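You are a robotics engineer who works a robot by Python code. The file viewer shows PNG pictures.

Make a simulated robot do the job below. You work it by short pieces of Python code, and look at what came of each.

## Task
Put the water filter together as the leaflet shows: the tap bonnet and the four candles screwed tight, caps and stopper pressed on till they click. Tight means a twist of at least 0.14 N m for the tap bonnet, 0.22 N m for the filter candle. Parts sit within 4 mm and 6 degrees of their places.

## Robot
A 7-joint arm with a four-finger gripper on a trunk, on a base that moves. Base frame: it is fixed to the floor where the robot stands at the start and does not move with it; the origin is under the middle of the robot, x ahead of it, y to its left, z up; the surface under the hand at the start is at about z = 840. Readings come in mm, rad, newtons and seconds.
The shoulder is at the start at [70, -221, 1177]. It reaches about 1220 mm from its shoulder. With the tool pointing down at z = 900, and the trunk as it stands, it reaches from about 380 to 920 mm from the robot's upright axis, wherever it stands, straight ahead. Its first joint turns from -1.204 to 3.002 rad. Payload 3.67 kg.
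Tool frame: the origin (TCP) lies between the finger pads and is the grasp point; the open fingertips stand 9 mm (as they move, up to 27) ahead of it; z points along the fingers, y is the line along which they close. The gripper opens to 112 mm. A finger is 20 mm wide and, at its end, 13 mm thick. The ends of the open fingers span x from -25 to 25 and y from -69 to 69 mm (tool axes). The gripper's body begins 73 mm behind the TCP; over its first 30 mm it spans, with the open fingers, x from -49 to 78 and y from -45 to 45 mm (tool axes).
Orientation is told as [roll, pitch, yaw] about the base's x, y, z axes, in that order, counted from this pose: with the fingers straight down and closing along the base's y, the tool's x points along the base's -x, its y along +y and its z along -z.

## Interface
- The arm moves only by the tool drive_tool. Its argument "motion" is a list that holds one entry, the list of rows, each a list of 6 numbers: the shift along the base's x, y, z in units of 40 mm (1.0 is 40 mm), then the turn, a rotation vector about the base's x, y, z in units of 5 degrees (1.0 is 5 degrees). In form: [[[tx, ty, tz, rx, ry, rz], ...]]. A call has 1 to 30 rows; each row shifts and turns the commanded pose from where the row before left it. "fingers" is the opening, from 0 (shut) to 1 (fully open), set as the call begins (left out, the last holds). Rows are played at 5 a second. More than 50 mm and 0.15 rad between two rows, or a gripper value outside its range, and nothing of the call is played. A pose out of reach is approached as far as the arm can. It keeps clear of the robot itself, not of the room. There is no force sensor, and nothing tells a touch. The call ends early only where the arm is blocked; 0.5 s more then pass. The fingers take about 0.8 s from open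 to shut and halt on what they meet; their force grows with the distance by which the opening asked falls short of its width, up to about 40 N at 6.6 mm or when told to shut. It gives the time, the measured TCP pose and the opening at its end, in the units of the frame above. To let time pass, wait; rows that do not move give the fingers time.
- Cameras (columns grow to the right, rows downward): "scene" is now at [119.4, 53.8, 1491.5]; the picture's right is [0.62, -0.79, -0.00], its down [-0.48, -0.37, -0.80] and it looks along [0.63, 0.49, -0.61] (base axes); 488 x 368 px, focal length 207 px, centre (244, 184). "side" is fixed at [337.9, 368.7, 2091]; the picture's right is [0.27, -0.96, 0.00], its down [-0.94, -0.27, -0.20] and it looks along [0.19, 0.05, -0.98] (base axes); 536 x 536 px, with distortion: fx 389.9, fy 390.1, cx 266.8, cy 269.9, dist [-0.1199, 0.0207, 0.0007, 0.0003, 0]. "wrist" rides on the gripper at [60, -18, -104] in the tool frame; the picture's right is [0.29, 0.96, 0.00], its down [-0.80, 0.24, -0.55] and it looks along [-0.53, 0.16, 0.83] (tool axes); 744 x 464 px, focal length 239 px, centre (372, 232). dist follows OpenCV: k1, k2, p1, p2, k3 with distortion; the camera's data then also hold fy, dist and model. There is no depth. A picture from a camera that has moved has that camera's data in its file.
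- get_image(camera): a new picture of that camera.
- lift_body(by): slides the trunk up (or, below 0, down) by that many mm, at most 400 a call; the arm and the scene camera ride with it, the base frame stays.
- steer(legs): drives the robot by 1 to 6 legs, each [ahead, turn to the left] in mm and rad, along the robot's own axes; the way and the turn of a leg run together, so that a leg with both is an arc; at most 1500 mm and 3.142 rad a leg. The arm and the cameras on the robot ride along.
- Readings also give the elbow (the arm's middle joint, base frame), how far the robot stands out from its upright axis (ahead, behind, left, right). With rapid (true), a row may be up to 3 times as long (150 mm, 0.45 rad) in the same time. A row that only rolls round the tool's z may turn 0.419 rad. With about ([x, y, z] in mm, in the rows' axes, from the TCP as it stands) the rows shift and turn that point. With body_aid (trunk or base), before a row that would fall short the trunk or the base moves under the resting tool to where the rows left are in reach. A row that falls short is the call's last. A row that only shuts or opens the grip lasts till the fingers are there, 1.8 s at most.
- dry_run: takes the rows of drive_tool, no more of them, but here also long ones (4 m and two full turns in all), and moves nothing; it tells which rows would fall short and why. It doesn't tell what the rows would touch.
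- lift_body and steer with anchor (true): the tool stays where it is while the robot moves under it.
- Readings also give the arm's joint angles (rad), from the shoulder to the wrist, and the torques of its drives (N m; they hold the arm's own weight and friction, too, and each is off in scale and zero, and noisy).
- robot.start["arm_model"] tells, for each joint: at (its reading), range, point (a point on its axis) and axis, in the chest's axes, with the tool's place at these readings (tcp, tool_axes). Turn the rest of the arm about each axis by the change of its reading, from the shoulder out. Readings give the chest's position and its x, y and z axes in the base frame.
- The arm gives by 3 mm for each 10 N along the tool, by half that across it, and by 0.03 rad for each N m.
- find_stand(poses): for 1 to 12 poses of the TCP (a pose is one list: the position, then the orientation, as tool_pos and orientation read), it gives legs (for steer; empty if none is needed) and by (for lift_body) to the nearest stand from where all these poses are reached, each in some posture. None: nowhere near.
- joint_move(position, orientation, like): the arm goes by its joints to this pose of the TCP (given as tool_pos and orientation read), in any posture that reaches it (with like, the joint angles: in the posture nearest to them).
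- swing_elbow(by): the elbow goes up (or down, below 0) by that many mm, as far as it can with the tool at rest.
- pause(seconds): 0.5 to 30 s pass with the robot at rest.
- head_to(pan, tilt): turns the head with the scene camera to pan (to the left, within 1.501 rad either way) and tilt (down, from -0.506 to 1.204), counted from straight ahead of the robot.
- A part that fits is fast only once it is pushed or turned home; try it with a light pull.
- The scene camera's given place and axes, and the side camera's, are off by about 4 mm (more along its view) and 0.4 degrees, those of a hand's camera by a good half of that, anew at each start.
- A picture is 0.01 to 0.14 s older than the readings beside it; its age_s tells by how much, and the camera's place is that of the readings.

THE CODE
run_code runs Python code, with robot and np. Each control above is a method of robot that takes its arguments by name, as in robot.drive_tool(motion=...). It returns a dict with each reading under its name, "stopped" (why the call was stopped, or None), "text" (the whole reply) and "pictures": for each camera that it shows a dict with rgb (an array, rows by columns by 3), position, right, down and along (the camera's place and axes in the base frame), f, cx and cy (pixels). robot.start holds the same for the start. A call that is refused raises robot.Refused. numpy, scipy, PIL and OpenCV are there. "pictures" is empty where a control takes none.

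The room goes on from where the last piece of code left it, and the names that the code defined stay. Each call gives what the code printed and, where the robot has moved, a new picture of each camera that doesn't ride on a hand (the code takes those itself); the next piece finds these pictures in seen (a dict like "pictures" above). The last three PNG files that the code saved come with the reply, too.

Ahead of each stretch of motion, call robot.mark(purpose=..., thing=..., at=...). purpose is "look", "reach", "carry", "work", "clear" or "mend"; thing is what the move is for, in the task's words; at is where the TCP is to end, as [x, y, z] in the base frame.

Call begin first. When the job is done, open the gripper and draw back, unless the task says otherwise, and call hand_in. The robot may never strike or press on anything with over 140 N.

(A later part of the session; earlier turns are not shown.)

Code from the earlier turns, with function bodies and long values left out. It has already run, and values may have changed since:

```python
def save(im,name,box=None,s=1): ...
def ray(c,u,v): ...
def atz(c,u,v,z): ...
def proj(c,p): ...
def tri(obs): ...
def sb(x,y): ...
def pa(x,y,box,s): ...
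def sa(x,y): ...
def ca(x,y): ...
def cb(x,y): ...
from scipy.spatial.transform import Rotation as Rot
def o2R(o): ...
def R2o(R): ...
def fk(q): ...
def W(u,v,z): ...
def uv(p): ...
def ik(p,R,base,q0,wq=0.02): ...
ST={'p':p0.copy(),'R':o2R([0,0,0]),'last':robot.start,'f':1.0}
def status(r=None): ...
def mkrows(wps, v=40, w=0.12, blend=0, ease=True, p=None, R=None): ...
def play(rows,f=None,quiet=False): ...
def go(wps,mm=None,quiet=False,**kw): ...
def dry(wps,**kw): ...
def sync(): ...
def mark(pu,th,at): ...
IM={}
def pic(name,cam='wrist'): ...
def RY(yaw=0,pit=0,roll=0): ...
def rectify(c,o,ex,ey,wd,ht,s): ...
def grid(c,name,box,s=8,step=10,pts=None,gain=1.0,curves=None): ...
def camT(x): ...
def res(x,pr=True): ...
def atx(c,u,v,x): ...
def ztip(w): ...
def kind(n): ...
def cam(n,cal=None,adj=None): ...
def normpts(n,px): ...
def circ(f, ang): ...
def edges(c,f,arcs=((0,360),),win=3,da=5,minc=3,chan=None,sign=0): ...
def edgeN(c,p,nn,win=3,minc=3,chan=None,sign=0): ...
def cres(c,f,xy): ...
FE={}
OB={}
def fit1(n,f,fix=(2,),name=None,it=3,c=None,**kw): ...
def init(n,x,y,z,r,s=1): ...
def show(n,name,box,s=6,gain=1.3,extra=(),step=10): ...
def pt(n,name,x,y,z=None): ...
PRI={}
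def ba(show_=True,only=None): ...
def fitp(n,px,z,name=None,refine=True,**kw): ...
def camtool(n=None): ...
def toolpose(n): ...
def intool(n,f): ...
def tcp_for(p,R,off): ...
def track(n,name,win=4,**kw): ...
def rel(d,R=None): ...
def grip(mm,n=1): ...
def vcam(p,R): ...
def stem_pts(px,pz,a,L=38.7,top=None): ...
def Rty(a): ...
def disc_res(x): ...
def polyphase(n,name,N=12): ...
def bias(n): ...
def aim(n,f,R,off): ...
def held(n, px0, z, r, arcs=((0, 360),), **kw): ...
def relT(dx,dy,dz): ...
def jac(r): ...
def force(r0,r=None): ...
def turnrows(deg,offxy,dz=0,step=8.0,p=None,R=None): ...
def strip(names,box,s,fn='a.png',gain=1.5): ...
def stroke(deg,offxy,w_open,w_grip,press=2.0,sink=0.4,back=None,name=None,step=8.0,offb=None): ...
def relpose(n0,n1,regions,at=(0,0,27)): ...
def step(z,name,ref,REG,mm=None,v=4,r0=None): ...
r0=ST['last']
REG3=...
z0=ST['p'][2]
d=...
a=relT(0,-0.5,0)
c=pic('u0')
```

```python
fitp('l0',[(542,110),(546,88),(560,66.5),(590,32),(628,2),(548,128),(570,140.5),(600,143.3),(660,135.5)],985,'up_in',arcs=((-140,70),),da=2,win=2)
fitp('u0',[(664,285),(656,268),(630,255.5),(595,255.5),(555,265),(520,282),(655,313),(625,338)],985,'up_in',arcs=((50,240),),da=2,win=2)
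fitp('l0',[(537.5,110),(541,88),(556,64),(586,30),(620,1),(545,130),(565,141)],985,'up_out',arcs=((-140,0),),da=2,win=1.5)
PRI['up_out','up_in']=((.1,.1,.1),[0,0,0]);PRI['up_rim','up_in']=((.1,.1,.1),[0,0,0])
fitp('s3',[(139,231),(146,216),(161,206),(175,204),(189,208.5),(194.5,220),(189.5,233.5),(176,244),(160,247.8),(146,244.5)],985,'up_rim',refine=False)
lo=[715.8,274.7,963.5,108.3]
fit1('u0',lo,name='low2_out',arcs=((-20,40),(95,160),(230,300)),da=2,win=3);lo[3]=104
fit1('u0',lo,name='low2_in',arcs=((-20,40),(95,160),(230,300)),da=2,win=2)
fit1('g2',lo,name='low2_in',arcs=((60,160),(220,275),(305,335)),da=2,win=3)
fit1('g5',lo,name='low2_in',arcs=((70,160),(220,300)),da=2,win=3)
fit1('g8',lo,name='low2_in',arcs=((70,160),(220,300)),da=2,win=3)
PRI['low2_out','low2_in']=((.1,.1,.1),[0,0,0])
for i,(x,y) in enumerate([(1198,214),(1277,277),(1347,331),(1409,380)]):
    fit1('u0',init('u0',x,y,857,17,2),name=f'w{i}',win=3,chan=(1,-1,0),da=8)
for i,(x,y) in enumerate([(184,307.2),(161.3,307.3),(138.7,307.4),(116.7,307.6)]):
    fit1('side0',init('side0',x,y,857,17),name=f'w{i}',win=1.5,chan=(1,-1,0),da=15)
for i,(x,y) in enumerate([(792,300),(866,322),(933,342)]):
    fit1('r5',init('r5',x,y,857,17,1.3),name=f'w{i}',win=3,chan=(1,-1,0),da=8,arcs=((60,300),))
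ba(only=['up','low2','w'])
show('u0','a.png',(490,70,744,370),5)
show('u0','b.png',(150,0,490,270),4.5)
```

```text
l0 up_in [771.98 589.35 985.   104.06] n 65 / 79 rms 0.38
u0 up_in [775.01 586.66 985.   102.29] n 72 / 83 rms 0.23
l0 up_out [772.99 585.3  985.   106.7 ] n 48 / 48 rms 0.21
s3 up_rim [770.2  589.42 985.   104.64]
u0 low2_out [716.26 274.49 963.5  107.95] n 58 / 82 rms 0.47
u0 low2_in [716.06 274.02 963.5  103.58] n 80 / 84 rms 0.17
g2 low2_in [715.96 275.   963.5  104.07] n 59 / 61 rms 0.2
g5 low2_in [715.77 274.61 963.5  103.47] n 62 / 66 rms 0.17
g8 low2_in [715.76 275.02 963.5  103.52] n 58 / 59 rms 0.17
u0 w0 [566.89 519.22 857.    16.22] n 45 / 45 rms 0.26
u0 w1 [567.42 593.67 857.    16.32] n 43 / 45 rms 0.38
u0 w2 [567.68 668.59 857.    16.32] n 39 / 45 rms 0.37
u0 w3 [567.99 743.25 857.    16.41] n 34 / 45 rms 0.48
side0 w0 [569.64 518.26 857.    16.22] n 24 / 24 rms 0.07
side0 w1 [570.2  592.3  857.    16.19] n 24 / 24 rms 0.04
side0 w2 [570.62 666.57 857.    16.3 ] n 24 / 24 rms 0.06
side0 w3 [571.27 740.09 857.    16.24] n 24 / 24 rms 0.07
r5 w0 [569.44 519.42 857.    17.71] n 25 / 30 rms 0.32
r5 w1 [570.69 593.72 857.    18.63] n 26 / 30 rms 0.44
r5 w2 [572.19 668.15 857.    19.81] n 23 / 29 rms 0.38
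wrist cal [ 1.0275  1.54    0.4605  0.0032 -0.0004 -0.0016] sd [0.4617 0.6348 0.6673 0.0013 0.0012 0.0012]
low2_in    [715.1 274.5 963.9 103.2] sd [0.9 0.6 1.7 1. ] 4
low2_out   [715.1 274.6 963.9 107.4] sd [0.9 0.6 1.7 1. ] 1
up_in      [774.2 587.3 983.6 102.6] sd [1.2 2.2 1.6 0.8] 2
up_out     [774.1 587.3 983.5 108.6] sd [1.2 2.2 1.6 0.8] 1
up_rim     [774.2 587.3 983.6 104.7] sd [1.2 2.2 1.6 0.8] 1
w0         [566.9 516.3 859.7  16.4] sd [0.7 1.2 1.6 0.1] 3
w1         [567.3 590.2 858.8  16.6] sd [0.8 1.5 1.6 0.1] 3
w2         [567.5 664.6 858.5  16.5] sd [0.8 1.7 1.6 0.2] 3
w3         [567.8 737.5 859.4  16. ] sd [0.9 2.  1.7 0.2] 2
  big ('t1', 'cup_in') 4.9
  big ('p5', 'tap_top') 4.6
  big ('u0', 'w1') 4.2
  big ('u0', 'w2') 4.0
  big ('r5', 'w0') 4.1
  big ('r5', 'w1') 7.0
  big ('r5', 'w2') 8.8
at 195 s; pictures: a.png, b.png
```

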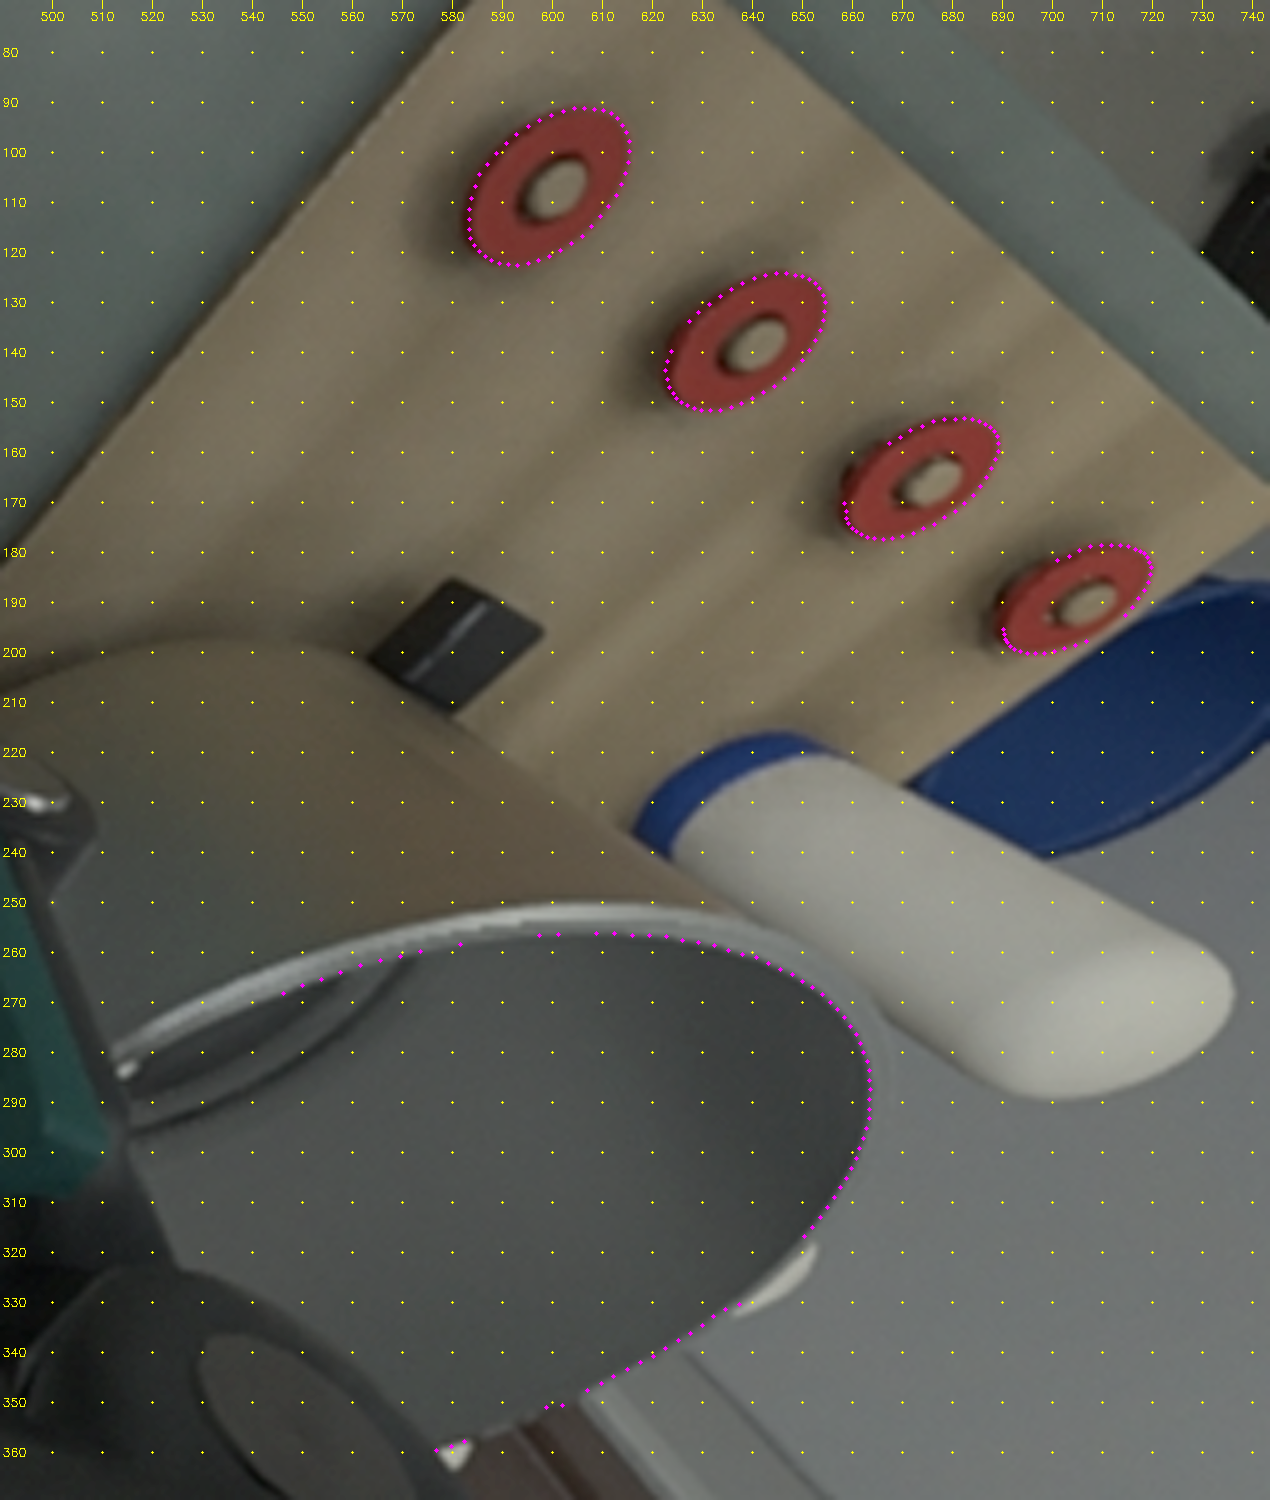

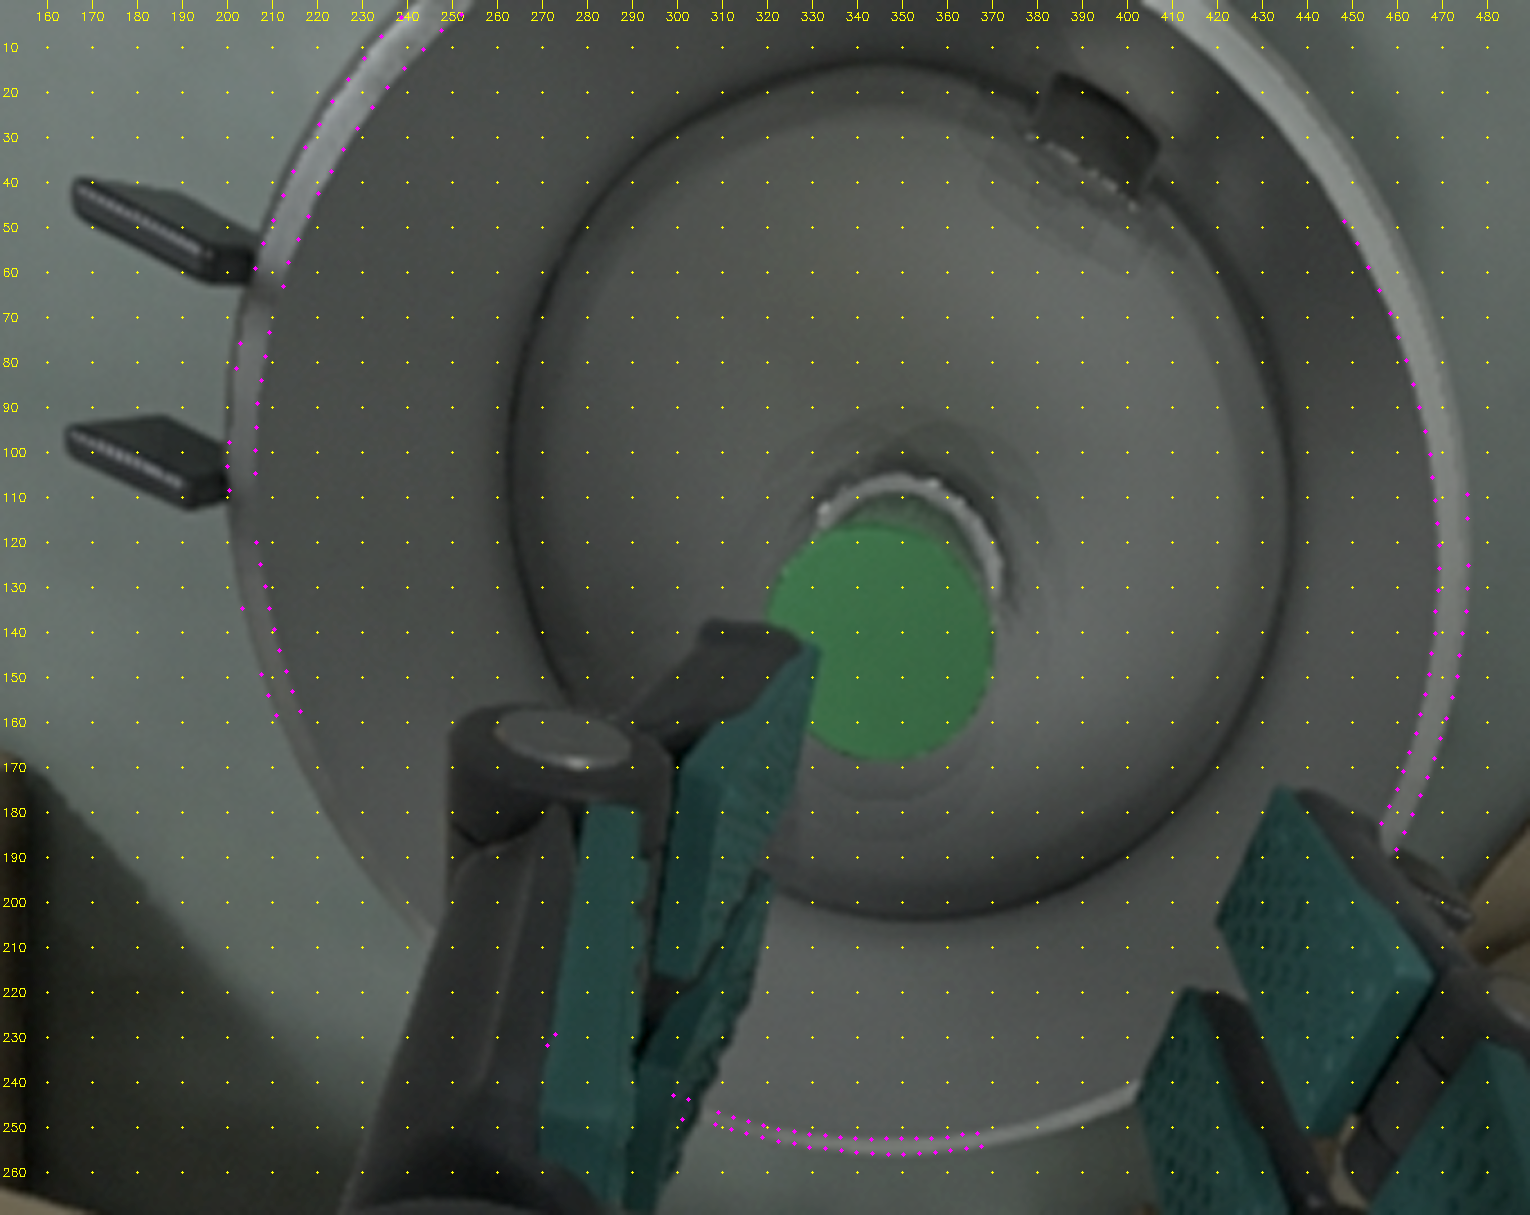

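```python
for k in [('r5','w0'),('r5','w1'),('r5','w2'),('u0','w1'),('u0','w2'),('u0','w3')]: del OB[k]
ba(only=['up','low2','w'])
def longrows(wps):
    p=ST['p'];R=ST['R'];rows=[]
    for q,Q in wps:
        Q=R if Q is None else Q
        rows.append([*map(float,(q-p)/40),*map(float,Rot.from_matrix(Q@R.T).as_rotvec()/np.radians(5))]);p,R=q,Q
    return rows
def dryl(wps): print(robot.dry_run(motion=[longrows(wps)])['text'][:600])
dryl([(W(668,587,1060),RY(-np.pi/2)),(W(668,587,962),None),(W(668,587,1110),None),(W(650,350,1110),RY(-np.pi/4)),(W(716,169,1110),RY(0)),(W(716,169,1060),None)])
dryl([(W(880,587,1060),RY(np.pi/2)),(W(880,587,962),None),(W(880,587,1110),None),(W(716,169,1110),RY(0)),(W(716,169,1060),None)])
print(ST['last']["joints allow a turn about the tool's z of"])
for n,ps in [('u0',[(166,40.5),(166.5,46),(196,62),(164,95),(165,99),(191,112)]),('p0',[(161.3,28),(170,27),(181,70),(224,16),(233,15),(239,60)])]:
    for p in ps: print(n,p,[uv(atz(cam(n),*p,z)).round(1)[:2] for z in (966,970,974)])
for p in [(580,185),(598.5,196),(587,189.7),(570,205),(579,212.5),(563,201)]: print(p,[uv(atz(cam('u0'),*p,z)).round(1)[:2] for z in (862,870,878)])
```

```text
wrist cal [ 0.7418  1.2169  0.7666  0.0024  0.0005 -0.0005] sd [0.4648 0.6445 0.6722 0.0013 0.0012 0.0012]
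low2_in    [715.2 274.9 963.4 103.2] sd [0.9 0.6 1.7 1. ] 4
low2_out   [715.2 275.  963.4 107.5] sd [0.9 0.6 1.7 1.1] 1
up_in      [774.6 588.2 983.6 103.1] sd [1.2 2.2 1.6 0.8] 2
up_out     [774.5 588.1 983.5 109.1] sd [1.2 2.2 1.6 0.8] 1
up_rim     [774.6 588.2 983.6 104.7] sd [1.2 2.2 1.6 0.8] 1
w0         [567.2 516.  860.5  16. ] sd [0.8 1.6 2.3 0.2] 2
w1         [568.2 590.4 858.8  16.1] sd [1.2 1.7 3.  0.4] 1
w2         [568.5 664.5 858.5  16.2] sd [1.3 1.9 3.  0.4] 1
w3         [568.9 737.4 859.4  16.2] sd [1.3 2.2 3.  0.4] 1
  big ('t1', 'cup_in') 4.9
  big ('p5', 'tap_top') 4.6
every row is in reach
every row is in reach
[1.92, -4.014]
u0 (166, 40.5) [array([697.6, 146.4]), array([696.7, 149. ]), array([695.8, 151.5])]
u0 (166.5, 46) [array([700.6, 146.8]), array([699.6, 149.3]), array([698.7, 151.9])]
u0 (196, 62) [array([701.1, 164.6]), array([700.1, 166.8]), array([699.1, 168.9])]
u0 (164, 95) [array([732. , 145.9]), array([730.4, 148.4]), array([728.8, 151. ])]
u0 (165, 99) [array([734.5, 146.6]), array([732.8, 149.1]), array([731.2, 151.7])]
u0 (191, 112) [array([735.2, 163.9]), array([733.5, 166.1]), array([731.9, 168.3])]
p0 (161.3, 28) [array([737.5, 149.9]), array([734.9, 150.8]), array([732.3, 151.6])]
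p0 (170, 27) [array([732.7, 150.2]), array([730.3, 151. ]), array([727.8, 151.9])]
p0 (181, 70) [array([737.7, 168.2]), array([735.1, 168.5]), array([732.5, 168.9])]
p0 (224, 16) [array([703., 150.]), array([701.2, 150.9]), array([699.5, 151.7])]
p0 (233, 15) [array([698.3, 150.3]), array([696.6, 151.1]), array([695., 152.])]
p0 (239, 60) [array([703.5, 168.3]), array([701.7, 168.7]), array([700. , 169.1])]
(580, 185) [array([639.9, 577.8]), array([640.2, 569.6]), array([640.6, 561.5])]
(598.5, 196) [array([639.2, 614.8]), array([639.6, 605.7]), array([640. , 596.5])]
(587, 189.7) [array([640.1, 592.3]), array([640.5, 583.7]), array([640.8, 575.2])]
(570, 205) [array([666.4, 591.7]), array([666.1, 583.2]), array([665.7, 574.6])]
(579, 212.5) [array([668.8, 613.7]), array([668.4, 604.6]), array([668. , 595.5])]
(563, 201) [array([666.5, 577.6]), array([666.2, 569.4]), array([665.8, 561.3])]
at 195 s; pictures: scene, side
```

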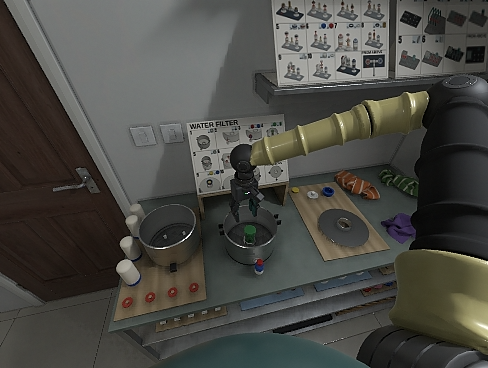

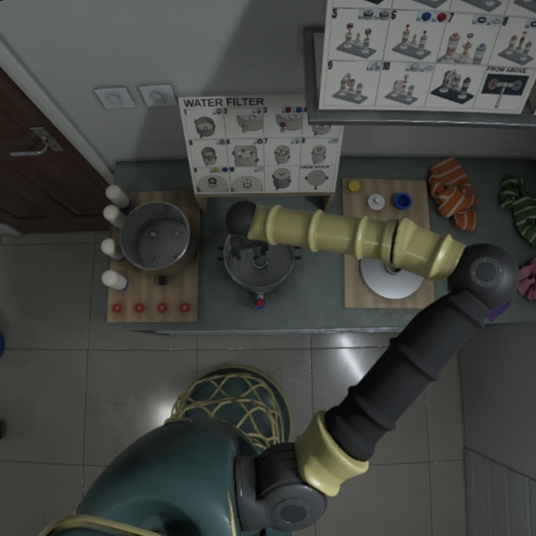

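```python
def pol(c,r,a,z): return W(c[0]+r*np.cos(np.radians(a)),c[1]+r*np.sin(np.radians(a)),z)
Ru=RY(np.radians(-64))
tg=pol(FE['up_in'],104.3,-154,984+27+25)+W(-2,0,-1.5)
mark('reach','upper pot',tg-W(0,0,75))
wps=[(tg+W(0,-40,22),Ru),(tg,None)]
dry(wps,blend=30)
go(wps,blend=30,mm=32)
c=pic('u1');save(c,'a.png',None,2)
```

```text
14 every row is in reach
t 198.3 uvz [ 680.2  544.5 1034. ] cmd [ 678.8  542.4 1034.5] o [-0.004 -0.004 -0.821] dR [-0.006  0.    -0.001] open 31.7 stopped None
  q [1.986, 0.354, 0.993, 1.99, -1.346, -1.051, 2.7] tq [45.83, 0.79, 16.14, -2.98, 0.16, 0.18, -0.13] chest z 1308.5
at 198 s; pictures: scene, side, a.png
```

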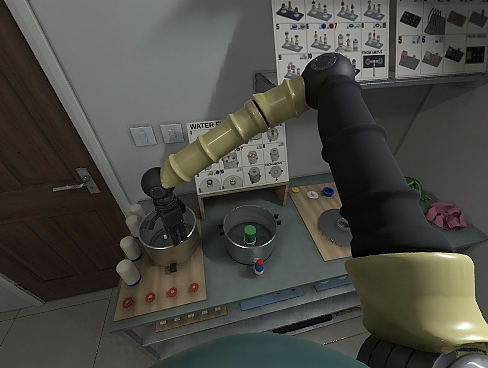

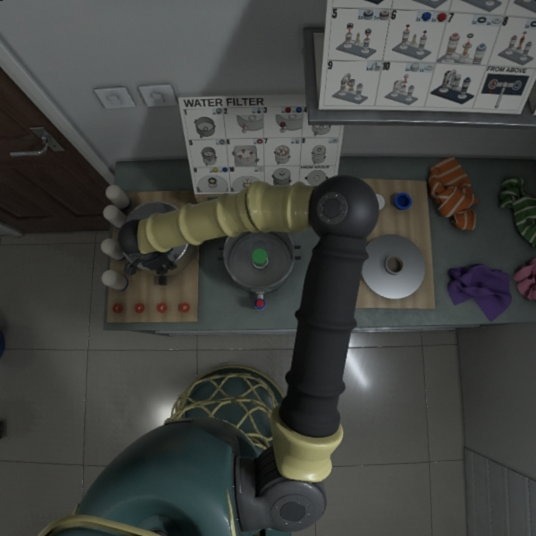

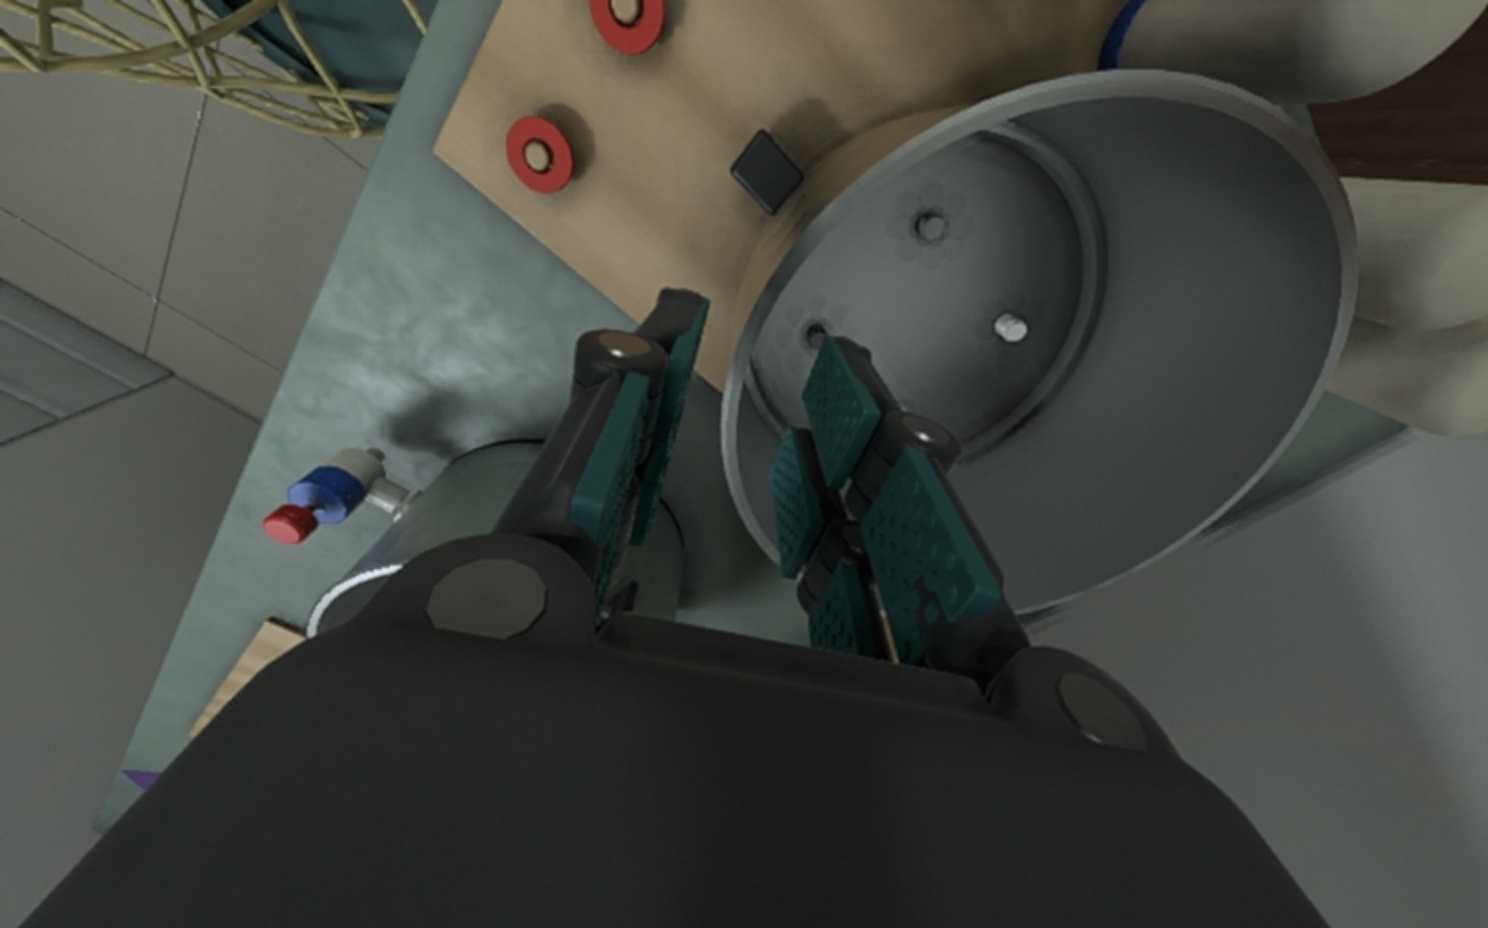

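```python
print(uv(ST['last']['elbow']))
track('u1','up_in',arcs=((-40,240),),da=2,win=3);track('u1','up_out',arcs=((-40,240),),da=2,win=2,minc=2)
track('u1','w0',chan=(1,-1,0),da=8);track('u1','w1',chan=(1,-1,0),da=8,arcs=((190,380),))
ba(only=['up','w'])
show('u1','a.png',(355,20,690,310),4.6)
grid(IM['u1'],'b.png',(355,50,540,190),8,gain=1.4)
```

```text
[ 648.00739928  129.60405271 1489.5       ]
u1 up_in [772.38 589.93 983.63 101.43] n 130 / 131 rms 0.19
u1 up_out [771.35 589.84 983.54 106.18] n 124 / 127 rms 0.17
u1 w0 [567.4  518.93 860.48  15.76] n 45 / 45 rms 0.1
u1 w1 [567.28 592.17 858.83  15.84] n 20 / 20 rms 0.1
wrist cal [ 0.7835  1.3807  0.8459  0.0024  0.0005 -0.0007] sd [0.4316 0.6224 0.6649 0.0011 0.0011 0.0011]
up_in      [775.2 589.5 982.  103.3] sd [0.8 0.8 1.2 0.4] 3
up_out     [775.  589.3 981.7 108.7] sd [0.8 0.8 1.2 0.4] 2
up_rim     [775.2 589.5 982.  105. ] sd [0.8 0.8 1.2 0.8] 1
w0         [567.  517.4 857.8  16. ] sd [0.7 0.7 1.4 0.1] 3
w1         [567.4 591.7 858.4  16. ] sd [0.8 0.9 2.3 0.3] 2
w2         [567.8 665.7 858.5  16.3] sd [1.1 1.5 3.  0.4] 1
w3         [568.1 738.7 859.4  16.2] sd [1.2 1.7 3.  0.4] 1
  big ('t1', 'cup_in') 4.9
  big ('p5', 'tap_top') 4.6
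  big ('l0', 'up_in') 4.2
at 198 s; pictures: a.png, b.png
```

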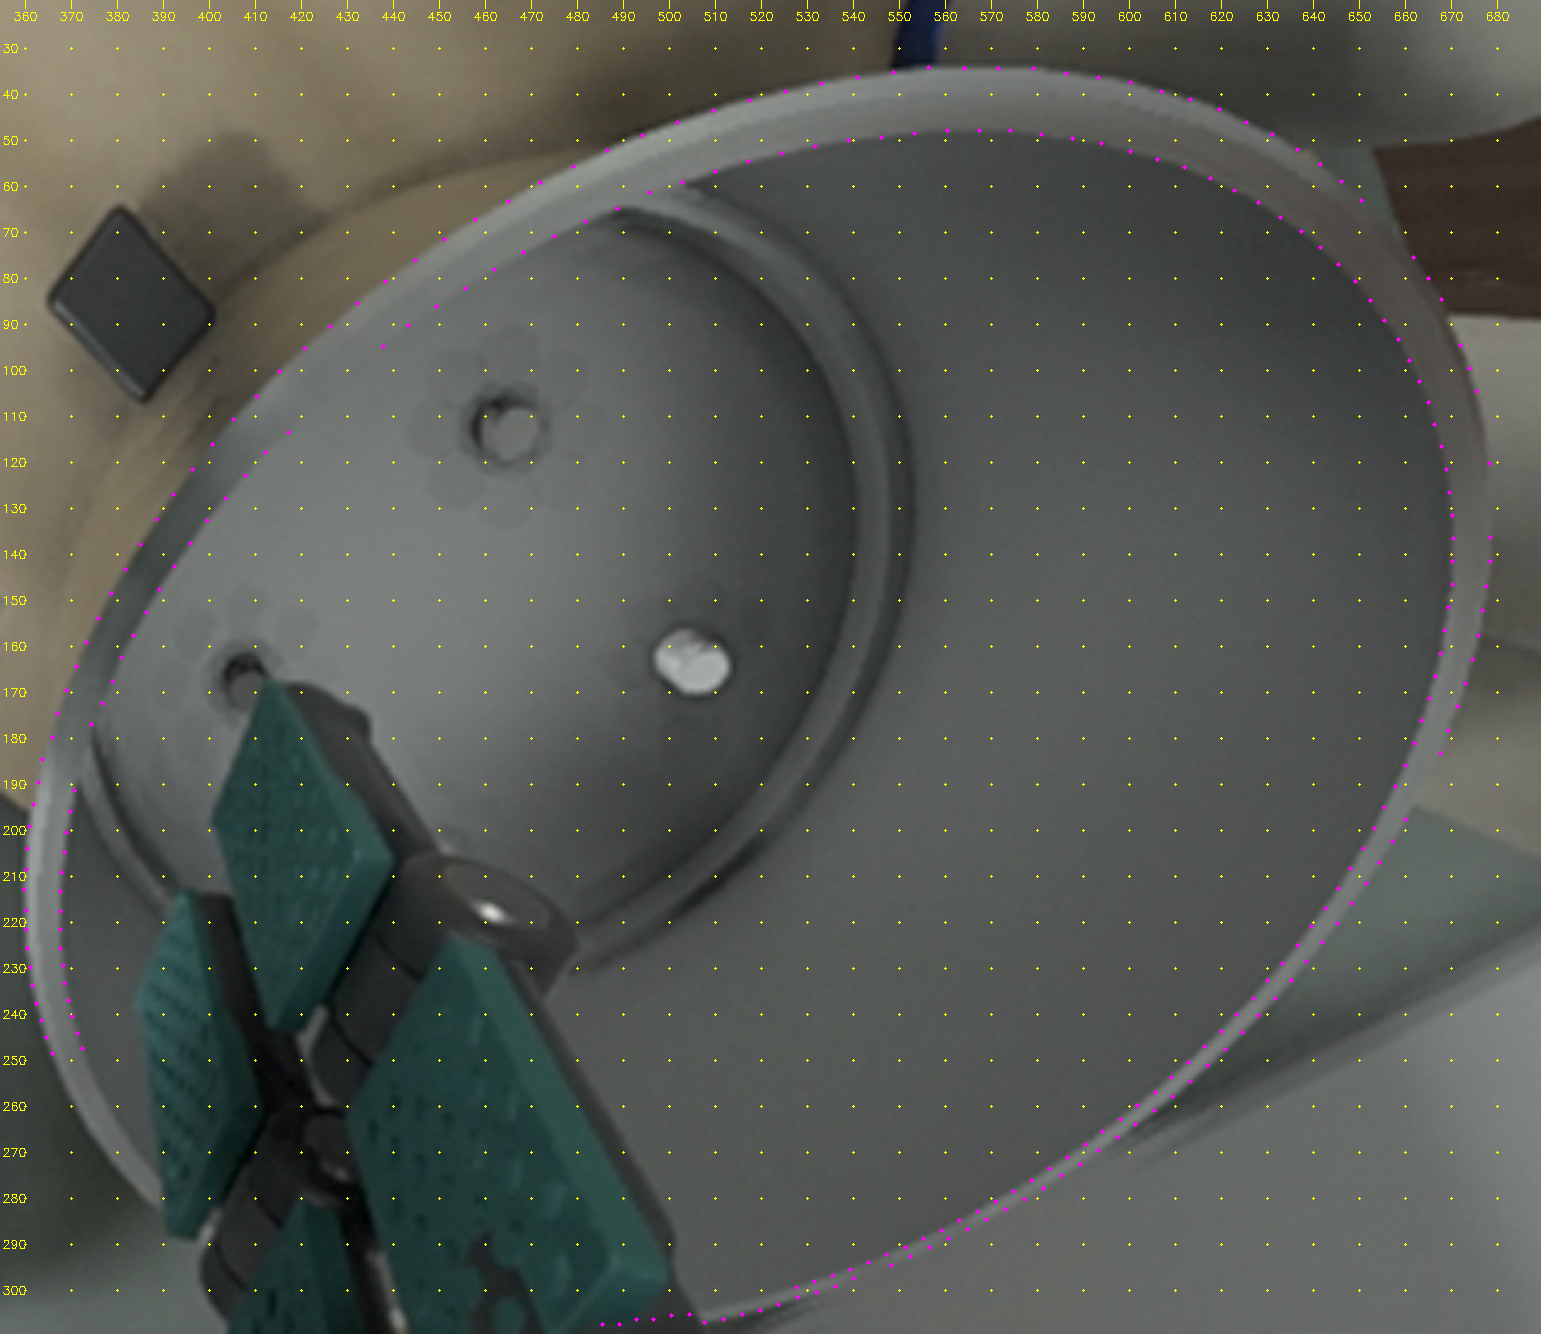

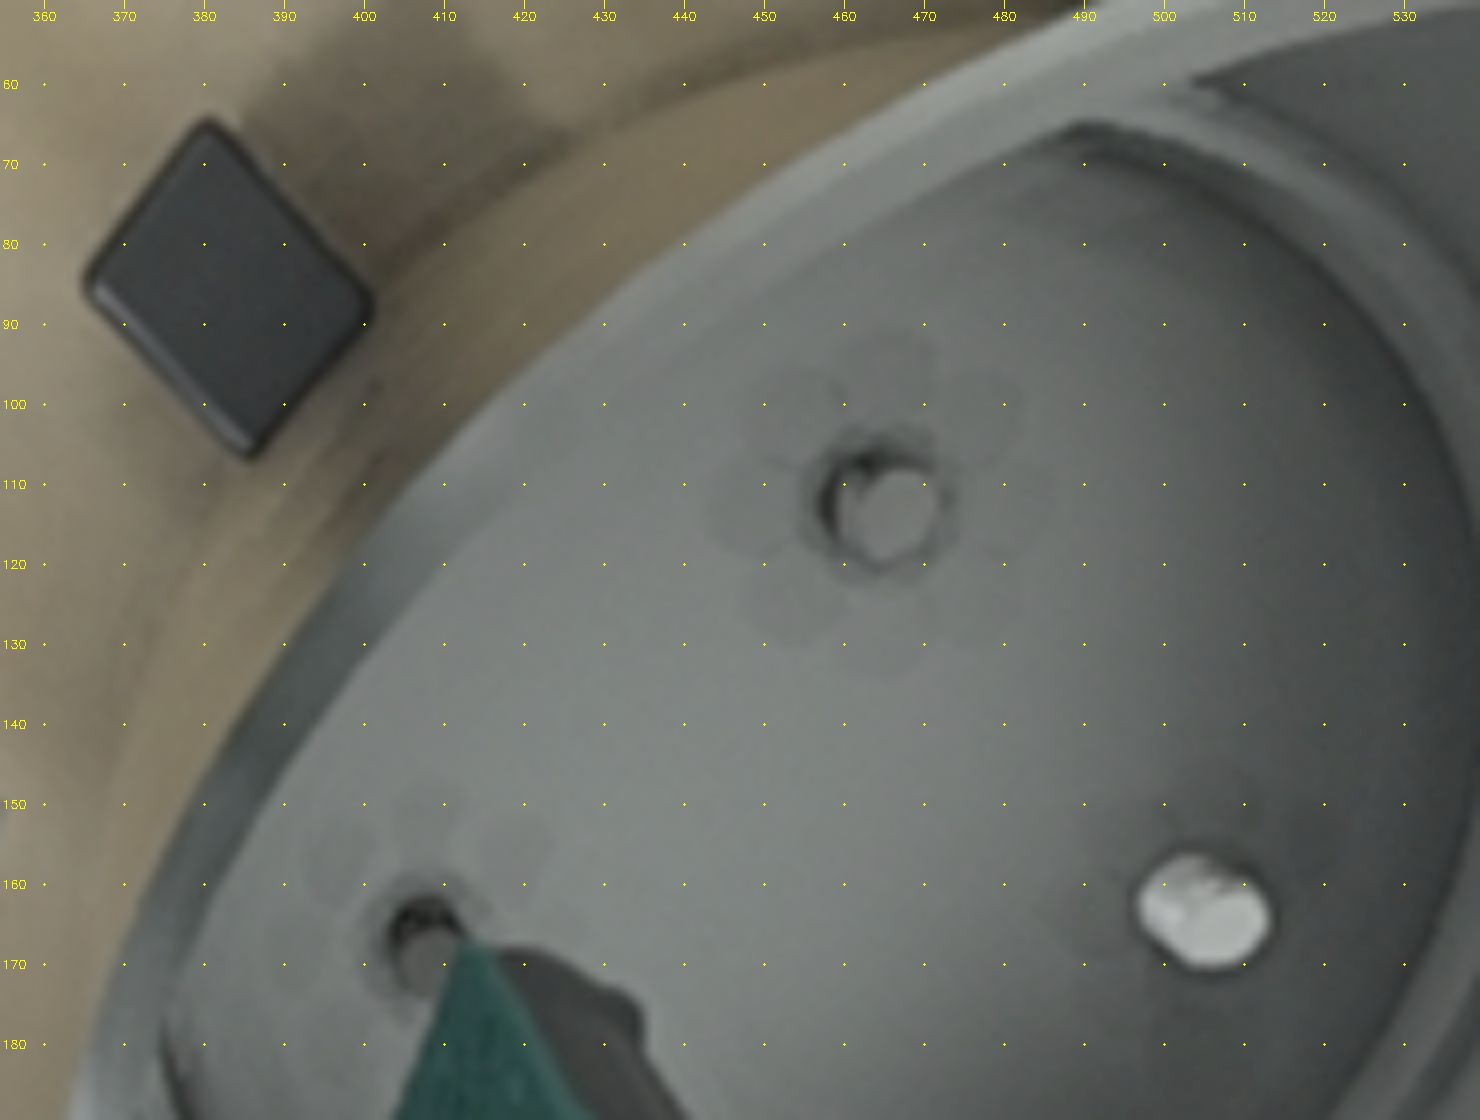

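```python
cu=FE['up_in']
L=np.array([uv(atz(cam('u1'),*p,876)) for p in [(380.5,63.3),(364.3,85),(385.7,107.7),(402,88)]]);print(L.round(1),'lug angle',np.degrees(np.arctan2(*(L.mean(0)-cu[:3])[1::-1])).round(2))
for z in (862,868,874): print(z,[(uv(atz(cam('u1'),*p,z))-cu[:3])[:2].round(1) for p in [(466.3,113.7),(507.3,165),(408,171)]])
for px,zs in [([(540,135),(531,98),(510,74),(530,180),(505,206),(380,195)],(852,856,860)),([(553.5,130),(541,88),(520,67),(542,180),(512,211)],(858,862,866))]:
    for z in zs: fitp('u1',px,z,refine=False)
tg=aim('u1',uv(pol(cu,104.3,-154,982)),Ru,(-0.7,-0.7,-22))
go([(tg+W(0,0,52),Ru),(tg,None)],v=20,mm=22,blend=6)
rfree=ST['last'];pic('u2o')
grip(0)
c=pic('u2');save(c,'a.png',None,1.6);print(force(rfree))
```

```text
[[639.8 599.6 876. ]
 [640.2 577.4 876. ]
 [668.3 577.4 876. ]
 [667.9 599.7 876. ]] lug angle -179.54
862 [array([-39.5,  40.4]), array([41.3, 41.1]), array([-38.6, -42.7])]
868 [array([-41.6,  39.5]), array([37.4, 40.2]), array([-40.7, -41.8])]
874 [array([-43.7,  38.7]), array([33.6, 39.3]), array([-42.8, -40.8])]
u1 None [775.27 588.81 852.    98.07]
u1 None [773.37 588.83 856.    96.7 ]
u1 None [771.46 588.85 860.    95.33]
u1 None [779.67 594.24 858.   101.76]
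u1 None [777.67 594.18 862.   100.31]
u1 None [775.66 594.13 866.    98.86]
t 199.8 uvz [681.6 544.1 959.7] cmd [679.3 543.3 959.4] o [-0.004 -0.004 -0.821] dR [-0.006  0.    -0.001] open 22.0 stopped None
  q [1.901, 0.316, 0.93, 1.96, -1.445, -0.976, 2.744] tq [46.45, 0.18, 16.04, -3.17, -0.04, 0.26, -0.11] chest z 1306.4
t 200.6 uvz [681.8 543.8 959.7] cmd [679.3 543.3 959.4] o [-0.004 -0.002 -0.821] dR [-0.004  0.002 -0.001] open 7.3 stopped None
  q [1.901, 0.316, 0.93, 1.96, -1.445, -0.976, 2.742] tq [45.82, -1.3, 15.83, -3.21, 0.04, 0.09, -0.02] chest z 1306.5
[0.4 0.  0.8]
at 201 s; pictures: scene, side, a.png
```

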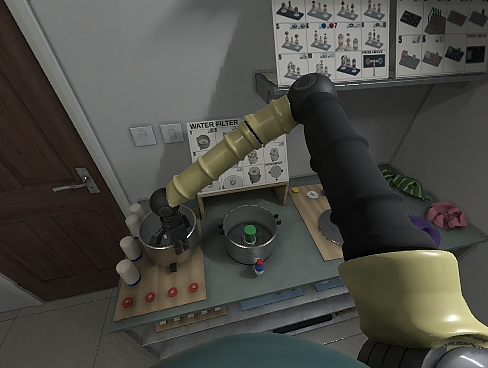

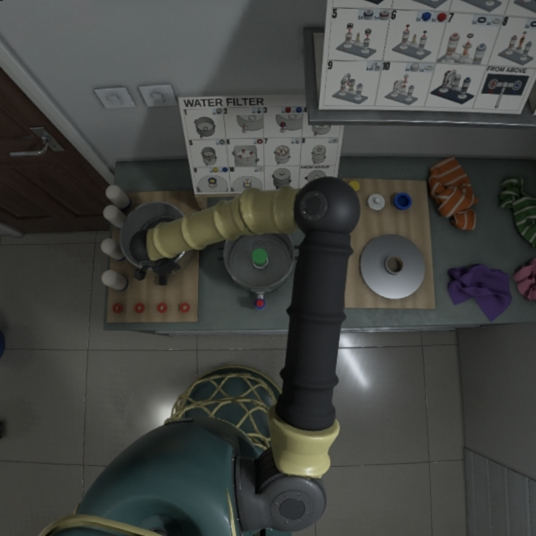

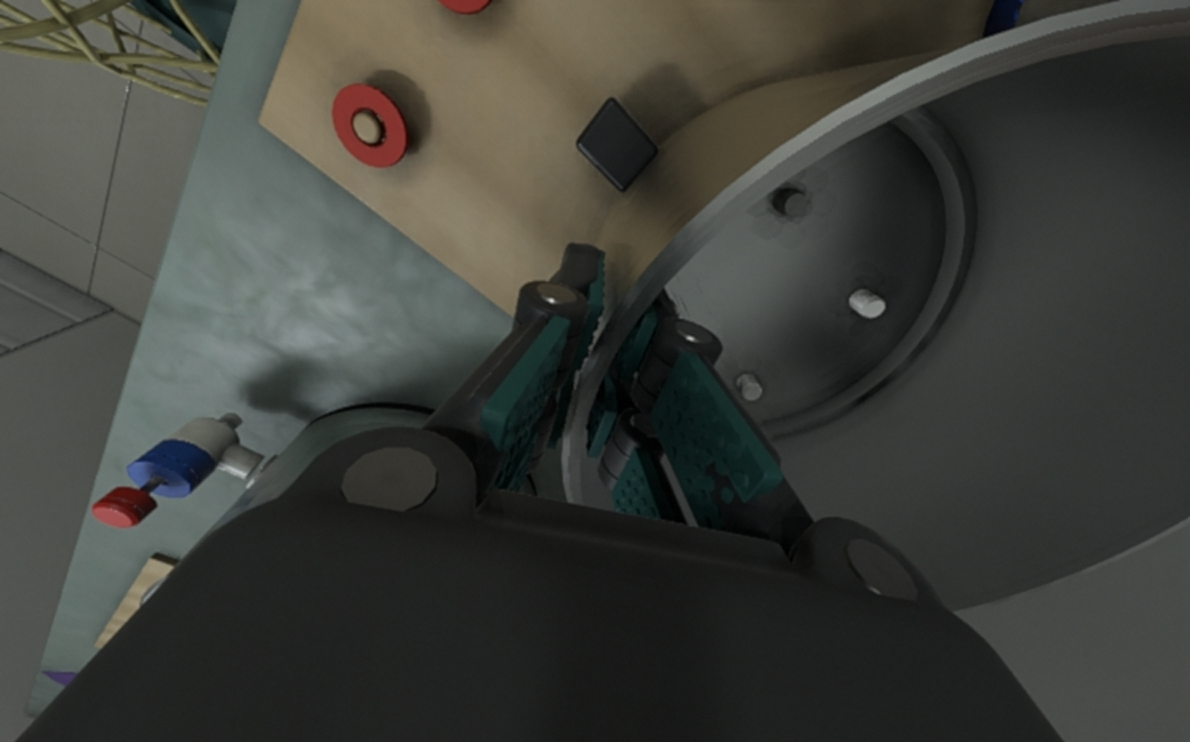

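```python
rg=ST['last']
mark('carry','upper pot',pol((715.2,275),104.3,-64,1065))
go([rel((0,0,40))],v=10);print(force(rg))
c=pic('u3')
a=(IM['u2']['rgb']).copy();a[...,0]=IM['u3']['rgb'][...,0];save(a,'b.png',(330,0,744,400),3)
save(c,'a.png',None,1.6)
```

```text
t 202.4 uvz [ 682.7  544.8 1000.2] cmd [679.3 543.3 999.4] o [-0.005 -0.006 -0.824] dR [-0.008 -0.    -0.004] open 7.3 stopped None
  q [1.948, 0.335, 0.963, 1.979, -1.395, -1.016, 2.724] tq [51.45, 1.56, 18.3, -5.77, -0.26, 0.52, -0.34] chest z 1306.7
[-2.9 -0.8 -6.9]
at 202 s; pictures: scene, side, b.png, a.png
```

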